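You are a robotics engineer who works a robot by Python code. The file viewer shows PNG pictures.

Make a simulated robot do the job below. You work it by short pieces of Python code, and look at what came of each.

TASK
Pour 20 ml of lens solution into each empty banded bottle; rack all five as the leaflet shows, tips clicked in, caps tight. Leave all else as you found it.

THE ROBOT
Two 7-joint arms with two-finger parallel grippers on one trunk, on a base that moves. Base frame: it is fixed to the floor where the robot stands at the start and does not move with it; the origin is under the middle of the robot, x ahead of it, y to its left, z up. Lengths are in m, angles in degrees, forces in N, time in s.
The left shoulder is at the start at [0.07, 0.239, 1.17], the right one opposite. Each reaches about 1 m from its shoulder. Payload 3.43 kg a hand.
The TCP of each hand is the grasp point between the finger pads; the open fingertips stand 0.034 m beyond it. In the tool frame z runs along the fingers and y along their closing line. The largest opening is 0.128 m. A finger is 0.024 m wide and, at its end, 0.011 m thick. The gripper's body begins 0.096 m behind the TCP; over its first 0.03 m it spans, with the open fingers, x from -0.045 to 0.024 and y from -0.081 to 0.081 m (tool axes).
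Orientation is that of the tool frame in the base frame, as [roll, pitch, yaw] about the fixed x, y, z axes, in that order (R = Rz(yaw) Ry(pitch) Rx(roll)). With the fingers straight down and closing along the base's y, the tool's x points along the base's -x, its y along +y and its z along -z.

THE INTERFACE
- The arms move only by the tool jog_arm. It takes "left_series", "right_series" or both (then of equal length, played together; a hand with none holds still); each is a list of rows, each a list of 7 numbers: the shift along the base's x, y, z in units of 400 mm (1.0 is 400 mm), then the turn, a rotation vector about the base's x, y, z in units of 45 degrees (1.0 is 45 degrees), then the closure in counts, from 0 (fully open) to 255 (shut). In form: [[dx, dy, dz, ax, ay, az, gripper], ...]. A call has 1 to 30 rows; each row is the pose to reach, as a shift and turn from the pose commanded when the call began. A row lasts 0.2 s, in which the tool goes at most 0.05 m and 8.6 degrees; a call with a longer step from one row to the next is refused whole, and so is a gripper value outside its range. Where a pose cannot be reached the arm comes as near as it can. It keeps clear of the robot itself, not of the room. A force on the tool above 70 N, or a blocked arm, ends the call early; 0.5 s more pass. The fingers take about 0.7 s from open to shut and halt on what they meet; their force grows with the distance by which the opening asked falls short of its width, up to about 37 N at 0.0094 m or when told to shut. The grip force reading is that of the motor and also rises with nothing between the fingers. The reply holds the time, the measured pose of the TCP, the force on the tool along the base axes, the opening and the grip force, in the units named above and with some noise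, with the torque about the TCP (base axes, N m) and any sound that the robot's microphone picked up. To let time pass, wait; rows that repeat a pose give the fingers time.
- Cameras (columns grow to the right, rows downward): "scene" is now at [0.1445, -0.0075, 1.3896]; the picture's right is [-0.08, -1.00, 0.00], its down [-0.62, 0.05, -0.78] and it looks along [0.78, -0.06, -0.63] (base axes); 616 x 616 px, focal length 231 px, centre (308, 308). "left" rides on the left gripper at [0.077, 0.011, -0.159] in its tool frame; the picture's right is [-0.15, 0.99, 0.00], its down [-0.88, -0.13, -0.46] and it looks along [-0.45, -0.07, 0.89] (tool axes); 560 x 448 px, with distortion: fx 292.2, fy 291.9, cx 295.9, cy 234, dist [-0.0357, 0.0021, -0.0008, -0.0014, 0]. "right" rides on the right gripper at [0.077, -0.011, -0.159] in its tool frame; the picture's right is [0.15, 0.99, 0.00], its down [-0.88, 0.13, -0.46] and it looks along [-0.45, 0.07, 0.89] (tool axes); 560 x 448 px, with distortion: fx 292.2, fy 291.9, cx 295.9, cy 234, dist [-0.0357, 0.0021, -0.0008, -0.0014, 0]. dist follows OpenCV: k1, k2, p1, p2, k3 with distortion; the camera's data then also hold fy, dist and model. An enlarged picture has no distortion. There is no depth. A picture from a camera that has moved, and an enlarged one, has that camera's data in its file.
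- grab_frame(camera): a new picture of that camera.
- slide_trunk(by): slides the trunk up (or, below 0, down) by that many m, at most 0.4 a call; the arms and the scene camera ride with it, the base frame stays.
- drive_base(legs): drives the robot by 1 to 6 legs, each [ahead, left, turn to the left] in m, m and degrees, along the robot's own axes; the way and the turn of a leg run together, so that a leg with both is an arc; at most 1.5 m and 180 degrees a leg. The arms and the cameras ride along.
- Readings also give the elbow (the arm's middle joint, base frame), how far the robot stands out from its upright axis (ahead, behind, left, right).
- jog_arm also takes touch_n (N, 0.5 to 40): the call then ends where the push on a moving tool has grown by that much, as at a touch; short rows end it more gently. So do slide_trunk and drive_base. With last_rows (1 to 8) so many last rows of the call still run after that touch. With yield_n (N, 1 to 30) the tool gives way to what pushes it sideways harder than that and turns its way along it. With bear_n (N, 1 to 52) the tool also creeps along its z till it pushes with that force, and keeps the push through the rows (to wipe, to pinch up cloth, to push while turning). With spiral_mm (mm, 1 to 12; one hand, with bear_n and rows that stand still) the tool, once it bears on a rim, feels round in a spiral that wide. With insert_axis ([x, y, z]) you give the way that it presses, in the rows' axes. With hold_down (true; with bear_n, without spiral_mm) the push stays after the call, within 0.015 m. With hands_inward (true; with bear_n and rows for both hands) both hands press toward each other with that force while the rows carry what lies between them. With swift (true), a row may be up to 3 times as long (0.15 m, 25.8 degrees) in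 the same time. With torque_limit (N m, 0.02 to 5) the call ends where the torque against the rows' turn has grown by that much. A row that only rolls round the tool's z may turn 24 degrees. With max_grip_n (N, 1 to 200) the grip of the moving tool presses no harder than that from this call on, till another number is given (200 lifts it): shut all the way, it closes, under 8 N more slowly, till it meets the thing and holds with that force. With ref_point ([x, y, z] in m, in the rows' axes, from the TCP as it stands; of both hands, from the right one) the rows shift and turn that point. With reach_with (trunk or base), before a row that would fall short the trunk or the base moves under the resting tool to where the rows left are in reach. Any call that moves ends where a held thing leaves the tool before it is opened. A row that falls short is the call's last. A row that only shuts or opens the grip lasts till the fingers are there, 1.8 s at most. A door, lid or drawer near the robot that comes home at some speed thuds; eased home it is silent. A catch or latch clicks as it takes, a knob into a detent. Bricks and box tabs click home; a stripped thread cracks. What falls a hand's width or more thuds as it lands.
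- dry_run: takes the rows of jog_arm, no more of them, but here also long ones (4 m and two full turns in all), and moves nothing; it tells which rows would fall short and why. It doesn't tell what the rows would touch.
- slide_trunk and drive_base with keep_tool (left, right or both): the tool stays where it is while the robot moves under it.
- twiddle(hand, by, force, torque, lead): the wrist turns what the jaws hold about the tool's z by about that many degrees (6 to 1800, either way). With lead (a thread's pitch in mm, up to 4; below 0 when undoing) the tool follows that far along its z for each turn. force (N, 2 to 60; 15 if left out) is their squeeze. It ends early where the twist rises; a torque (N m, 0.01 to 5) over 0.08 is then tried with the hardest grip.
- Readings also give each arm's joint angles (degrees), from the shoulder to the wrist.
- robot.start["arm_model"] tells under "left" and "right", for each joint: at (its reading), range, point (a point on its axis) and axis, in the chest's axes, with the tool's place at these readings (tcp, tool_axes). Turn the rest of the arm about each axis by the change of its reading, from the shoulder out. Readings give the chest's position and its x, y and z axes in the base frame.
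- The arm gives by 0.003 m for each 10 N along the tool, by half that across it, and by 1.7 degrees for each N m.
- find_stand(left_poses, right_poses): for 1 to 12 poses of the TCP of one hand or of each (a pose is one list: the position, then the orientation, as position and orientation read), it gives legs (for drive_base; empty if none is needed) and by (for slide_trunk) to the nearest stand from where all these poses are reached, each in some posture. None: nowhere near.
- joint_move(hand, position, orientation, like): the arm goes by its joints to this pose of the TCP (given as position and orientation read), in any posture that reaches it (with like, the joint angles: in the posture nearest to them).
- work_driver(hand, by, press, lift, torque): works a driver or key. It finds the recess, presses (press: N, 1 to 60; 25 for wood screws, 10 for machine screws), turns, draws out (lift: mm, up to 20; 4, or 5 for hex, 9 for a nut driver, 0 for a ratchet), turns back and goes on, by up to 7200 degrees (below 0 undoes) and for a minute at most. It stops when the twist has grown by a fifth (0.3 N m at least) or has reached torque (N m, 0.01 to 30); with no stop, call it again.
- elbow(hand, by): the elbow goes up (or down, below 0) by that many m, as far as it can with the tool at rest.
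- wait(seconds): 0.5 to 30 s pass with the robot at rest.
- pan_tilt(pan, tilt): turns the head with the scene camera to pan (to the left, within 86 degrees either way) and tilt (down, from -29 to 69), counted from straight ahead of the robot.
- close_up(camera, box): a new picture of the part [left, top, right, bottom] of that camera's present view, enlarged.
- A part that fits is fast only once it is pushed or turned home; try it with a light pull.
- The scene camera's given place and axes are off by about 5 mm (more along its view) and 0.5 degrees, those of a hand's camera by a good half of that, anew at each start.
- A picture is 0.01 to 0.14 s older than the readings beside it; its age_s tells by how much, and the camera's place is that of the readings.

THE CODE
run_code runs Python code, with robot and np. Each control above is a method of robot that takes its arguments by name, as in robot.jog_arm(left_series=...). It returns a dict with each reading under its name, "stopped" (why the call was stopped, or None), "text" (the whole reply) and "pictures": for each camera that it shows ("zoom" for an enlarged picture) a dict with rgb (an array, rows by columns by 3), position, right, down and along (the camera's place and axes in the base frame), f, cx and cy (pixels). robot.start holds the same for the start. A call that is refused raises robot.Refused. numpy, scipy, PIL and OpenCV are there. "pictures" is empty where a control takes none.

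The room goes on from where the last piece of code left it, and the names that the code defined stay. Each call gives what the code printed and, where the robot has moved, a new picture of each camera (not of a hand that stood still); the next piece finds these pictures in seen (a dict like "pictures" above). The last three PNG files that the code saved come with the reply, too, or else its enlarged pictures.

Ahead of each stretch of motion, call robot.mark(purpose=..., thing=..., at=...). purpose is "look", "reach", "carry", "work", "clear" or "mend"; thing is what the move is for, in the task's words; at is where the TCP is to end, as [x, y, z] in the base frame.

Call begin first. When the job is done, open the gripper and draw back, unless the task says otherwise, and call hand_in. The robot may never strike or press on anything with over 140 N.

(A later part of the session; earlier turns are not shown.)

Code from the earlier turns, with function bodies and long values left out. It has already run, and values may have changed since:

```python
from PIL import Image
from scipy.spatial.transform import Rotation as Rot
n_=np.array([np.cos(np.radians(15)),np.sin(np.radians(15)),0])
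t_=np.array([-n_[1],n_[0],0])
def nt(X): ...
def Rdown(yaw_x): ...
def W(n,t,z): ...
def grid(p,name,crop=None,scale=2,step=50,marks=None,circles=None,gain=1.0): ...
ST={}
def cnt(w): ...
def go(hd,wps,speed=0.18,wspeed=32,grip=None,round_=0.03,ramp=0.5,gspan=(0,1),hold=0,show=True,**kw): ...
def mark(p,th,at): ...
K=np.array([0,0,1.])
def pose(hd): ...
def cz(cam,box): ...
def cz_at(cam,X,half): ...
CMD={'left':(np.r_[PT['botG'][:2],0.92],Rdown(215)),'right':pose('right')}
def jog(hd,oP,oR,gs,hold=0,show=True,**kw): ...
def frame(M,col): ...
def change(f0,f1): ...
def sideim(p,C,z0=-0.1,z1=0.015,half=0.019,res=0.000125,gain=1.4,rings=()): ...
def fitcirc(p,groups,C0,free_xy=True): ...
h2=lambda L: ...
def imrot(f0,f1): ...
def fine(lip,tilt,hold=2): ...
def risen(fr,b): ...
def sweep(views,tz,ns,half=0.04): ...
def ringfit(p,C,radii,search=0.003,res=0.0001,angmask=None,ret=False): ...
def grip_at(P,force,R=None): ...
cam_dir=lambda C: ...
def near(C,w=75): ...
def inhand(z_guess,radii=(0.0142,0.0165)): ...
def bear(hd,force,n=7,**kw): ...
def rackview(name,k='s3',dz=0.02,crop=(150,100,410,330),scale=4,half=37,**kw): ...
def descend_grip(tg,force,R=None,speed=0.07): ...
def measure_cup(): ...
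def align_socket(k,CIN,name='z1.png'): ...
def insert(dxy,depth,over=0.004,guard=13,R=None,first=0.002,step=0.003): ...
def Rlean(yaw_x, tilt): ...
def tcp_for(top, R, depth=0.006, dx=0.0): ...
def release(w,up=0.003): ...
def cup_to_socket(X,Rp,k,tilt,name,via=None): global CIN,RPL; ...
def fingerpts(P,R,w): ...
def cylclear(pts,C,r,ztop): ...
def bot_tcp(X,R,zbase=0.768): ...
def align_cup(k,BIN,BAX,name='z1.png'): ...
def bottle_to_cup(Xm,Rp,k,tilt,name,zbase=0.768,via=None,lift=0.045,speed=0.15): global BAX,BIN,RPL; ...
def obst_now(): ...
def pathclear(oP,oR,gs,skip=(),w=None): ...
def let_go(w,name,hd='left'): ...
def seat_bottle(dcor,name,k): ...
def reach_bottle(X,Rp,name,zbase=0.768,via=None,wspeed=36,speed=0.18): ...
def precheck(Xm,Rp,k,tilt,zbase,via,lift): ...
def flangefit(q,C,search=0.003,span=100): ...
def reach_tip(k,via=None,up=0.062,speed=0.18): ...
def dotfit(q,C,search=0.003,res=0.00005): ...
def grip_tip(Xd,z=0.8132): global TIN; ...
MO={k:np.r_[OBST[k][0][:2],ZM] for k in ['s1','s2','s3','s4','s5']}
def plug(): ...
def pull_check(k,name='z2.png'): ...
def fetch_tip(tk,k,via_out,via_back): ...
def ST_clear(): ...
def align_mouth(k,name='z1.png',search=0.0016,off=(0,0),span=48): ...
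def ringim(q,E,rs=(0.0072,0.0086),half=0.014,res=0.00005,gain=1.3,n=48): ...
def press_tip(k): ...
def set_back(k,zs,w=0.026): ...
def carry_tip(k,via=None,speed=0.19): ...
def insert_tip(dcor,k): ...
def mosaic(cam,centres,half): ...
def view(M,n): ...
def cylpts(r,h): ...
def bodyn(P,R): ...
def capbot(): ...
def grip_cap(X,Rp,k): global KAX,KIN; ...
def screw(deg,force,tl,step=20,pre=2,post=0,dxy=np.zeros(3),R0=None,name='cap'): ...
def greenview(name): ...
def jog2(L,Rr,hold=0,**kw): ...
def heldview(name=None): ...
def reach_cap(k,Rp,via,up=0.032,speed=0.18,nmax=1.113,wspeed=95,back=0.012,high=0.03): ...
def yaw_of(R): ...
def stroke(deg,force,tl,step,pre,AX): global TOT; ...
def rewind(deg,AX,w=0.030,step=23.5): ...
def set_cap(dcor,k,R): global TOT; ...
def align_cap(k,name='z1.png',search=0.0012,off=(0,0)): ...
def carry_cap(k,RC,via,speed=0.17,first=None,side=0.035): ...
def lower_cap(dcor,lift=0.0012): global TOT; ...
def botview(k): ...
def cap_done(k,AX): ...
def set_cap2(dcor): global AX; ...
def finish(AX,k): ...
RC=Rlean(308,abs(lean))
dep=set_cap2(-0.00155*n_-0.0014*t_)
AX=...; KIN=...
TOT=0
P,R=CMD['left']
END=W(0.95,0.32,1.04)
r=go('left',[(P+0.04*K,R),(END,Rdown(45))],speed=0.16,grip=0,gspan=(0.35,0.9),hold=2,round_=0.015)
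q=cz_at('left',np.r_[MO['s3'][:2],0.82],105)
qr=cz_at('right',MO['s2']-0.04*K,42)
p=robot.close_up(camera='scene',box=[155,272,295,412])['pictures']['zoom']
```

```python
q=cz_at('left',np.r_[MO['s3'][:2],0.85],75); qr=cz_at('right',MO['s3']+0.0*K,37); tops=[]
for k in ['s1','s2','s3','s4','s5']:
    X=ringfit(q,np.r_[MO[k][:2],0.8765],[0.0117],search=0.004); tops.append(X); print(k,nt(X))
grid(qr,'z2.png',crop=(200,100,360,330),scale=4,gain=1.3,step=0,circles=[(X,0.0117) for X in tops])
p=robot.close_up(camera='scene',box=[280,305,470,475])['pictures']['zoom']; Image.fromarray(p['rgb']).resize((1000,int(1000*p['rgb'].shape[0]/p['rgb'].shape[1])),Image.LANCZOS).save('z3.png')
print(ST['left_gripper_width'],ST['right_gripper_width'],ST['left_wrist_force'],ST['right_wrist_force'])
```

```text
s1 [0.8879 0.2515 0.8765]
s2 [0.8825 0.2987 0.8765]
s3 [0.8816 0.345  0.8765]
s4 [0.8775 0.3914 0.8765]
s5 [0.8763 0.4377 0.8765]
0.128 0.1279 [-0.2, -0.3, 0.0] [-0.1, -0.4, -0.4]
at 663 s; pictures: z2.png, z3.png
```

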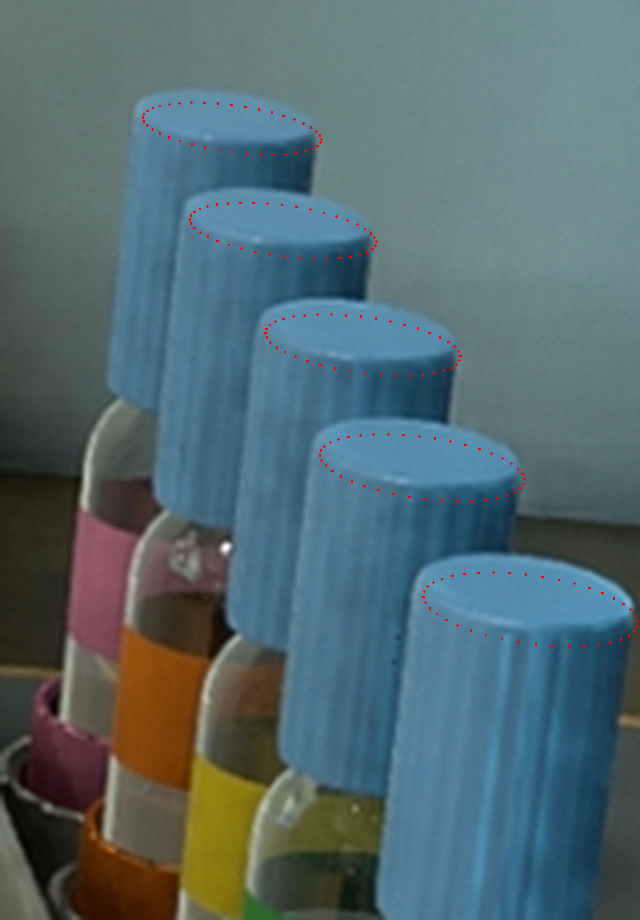

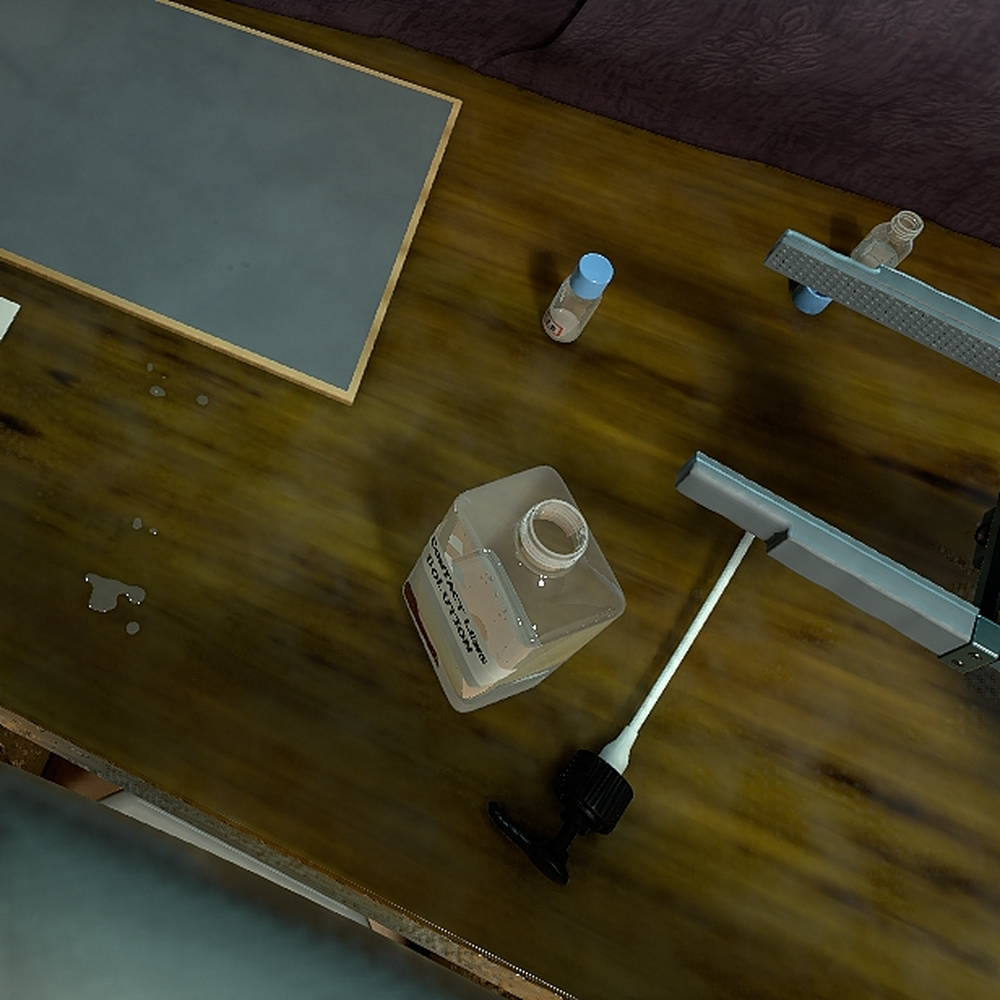

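Request:
hand_in()

```text
Handed in.
```

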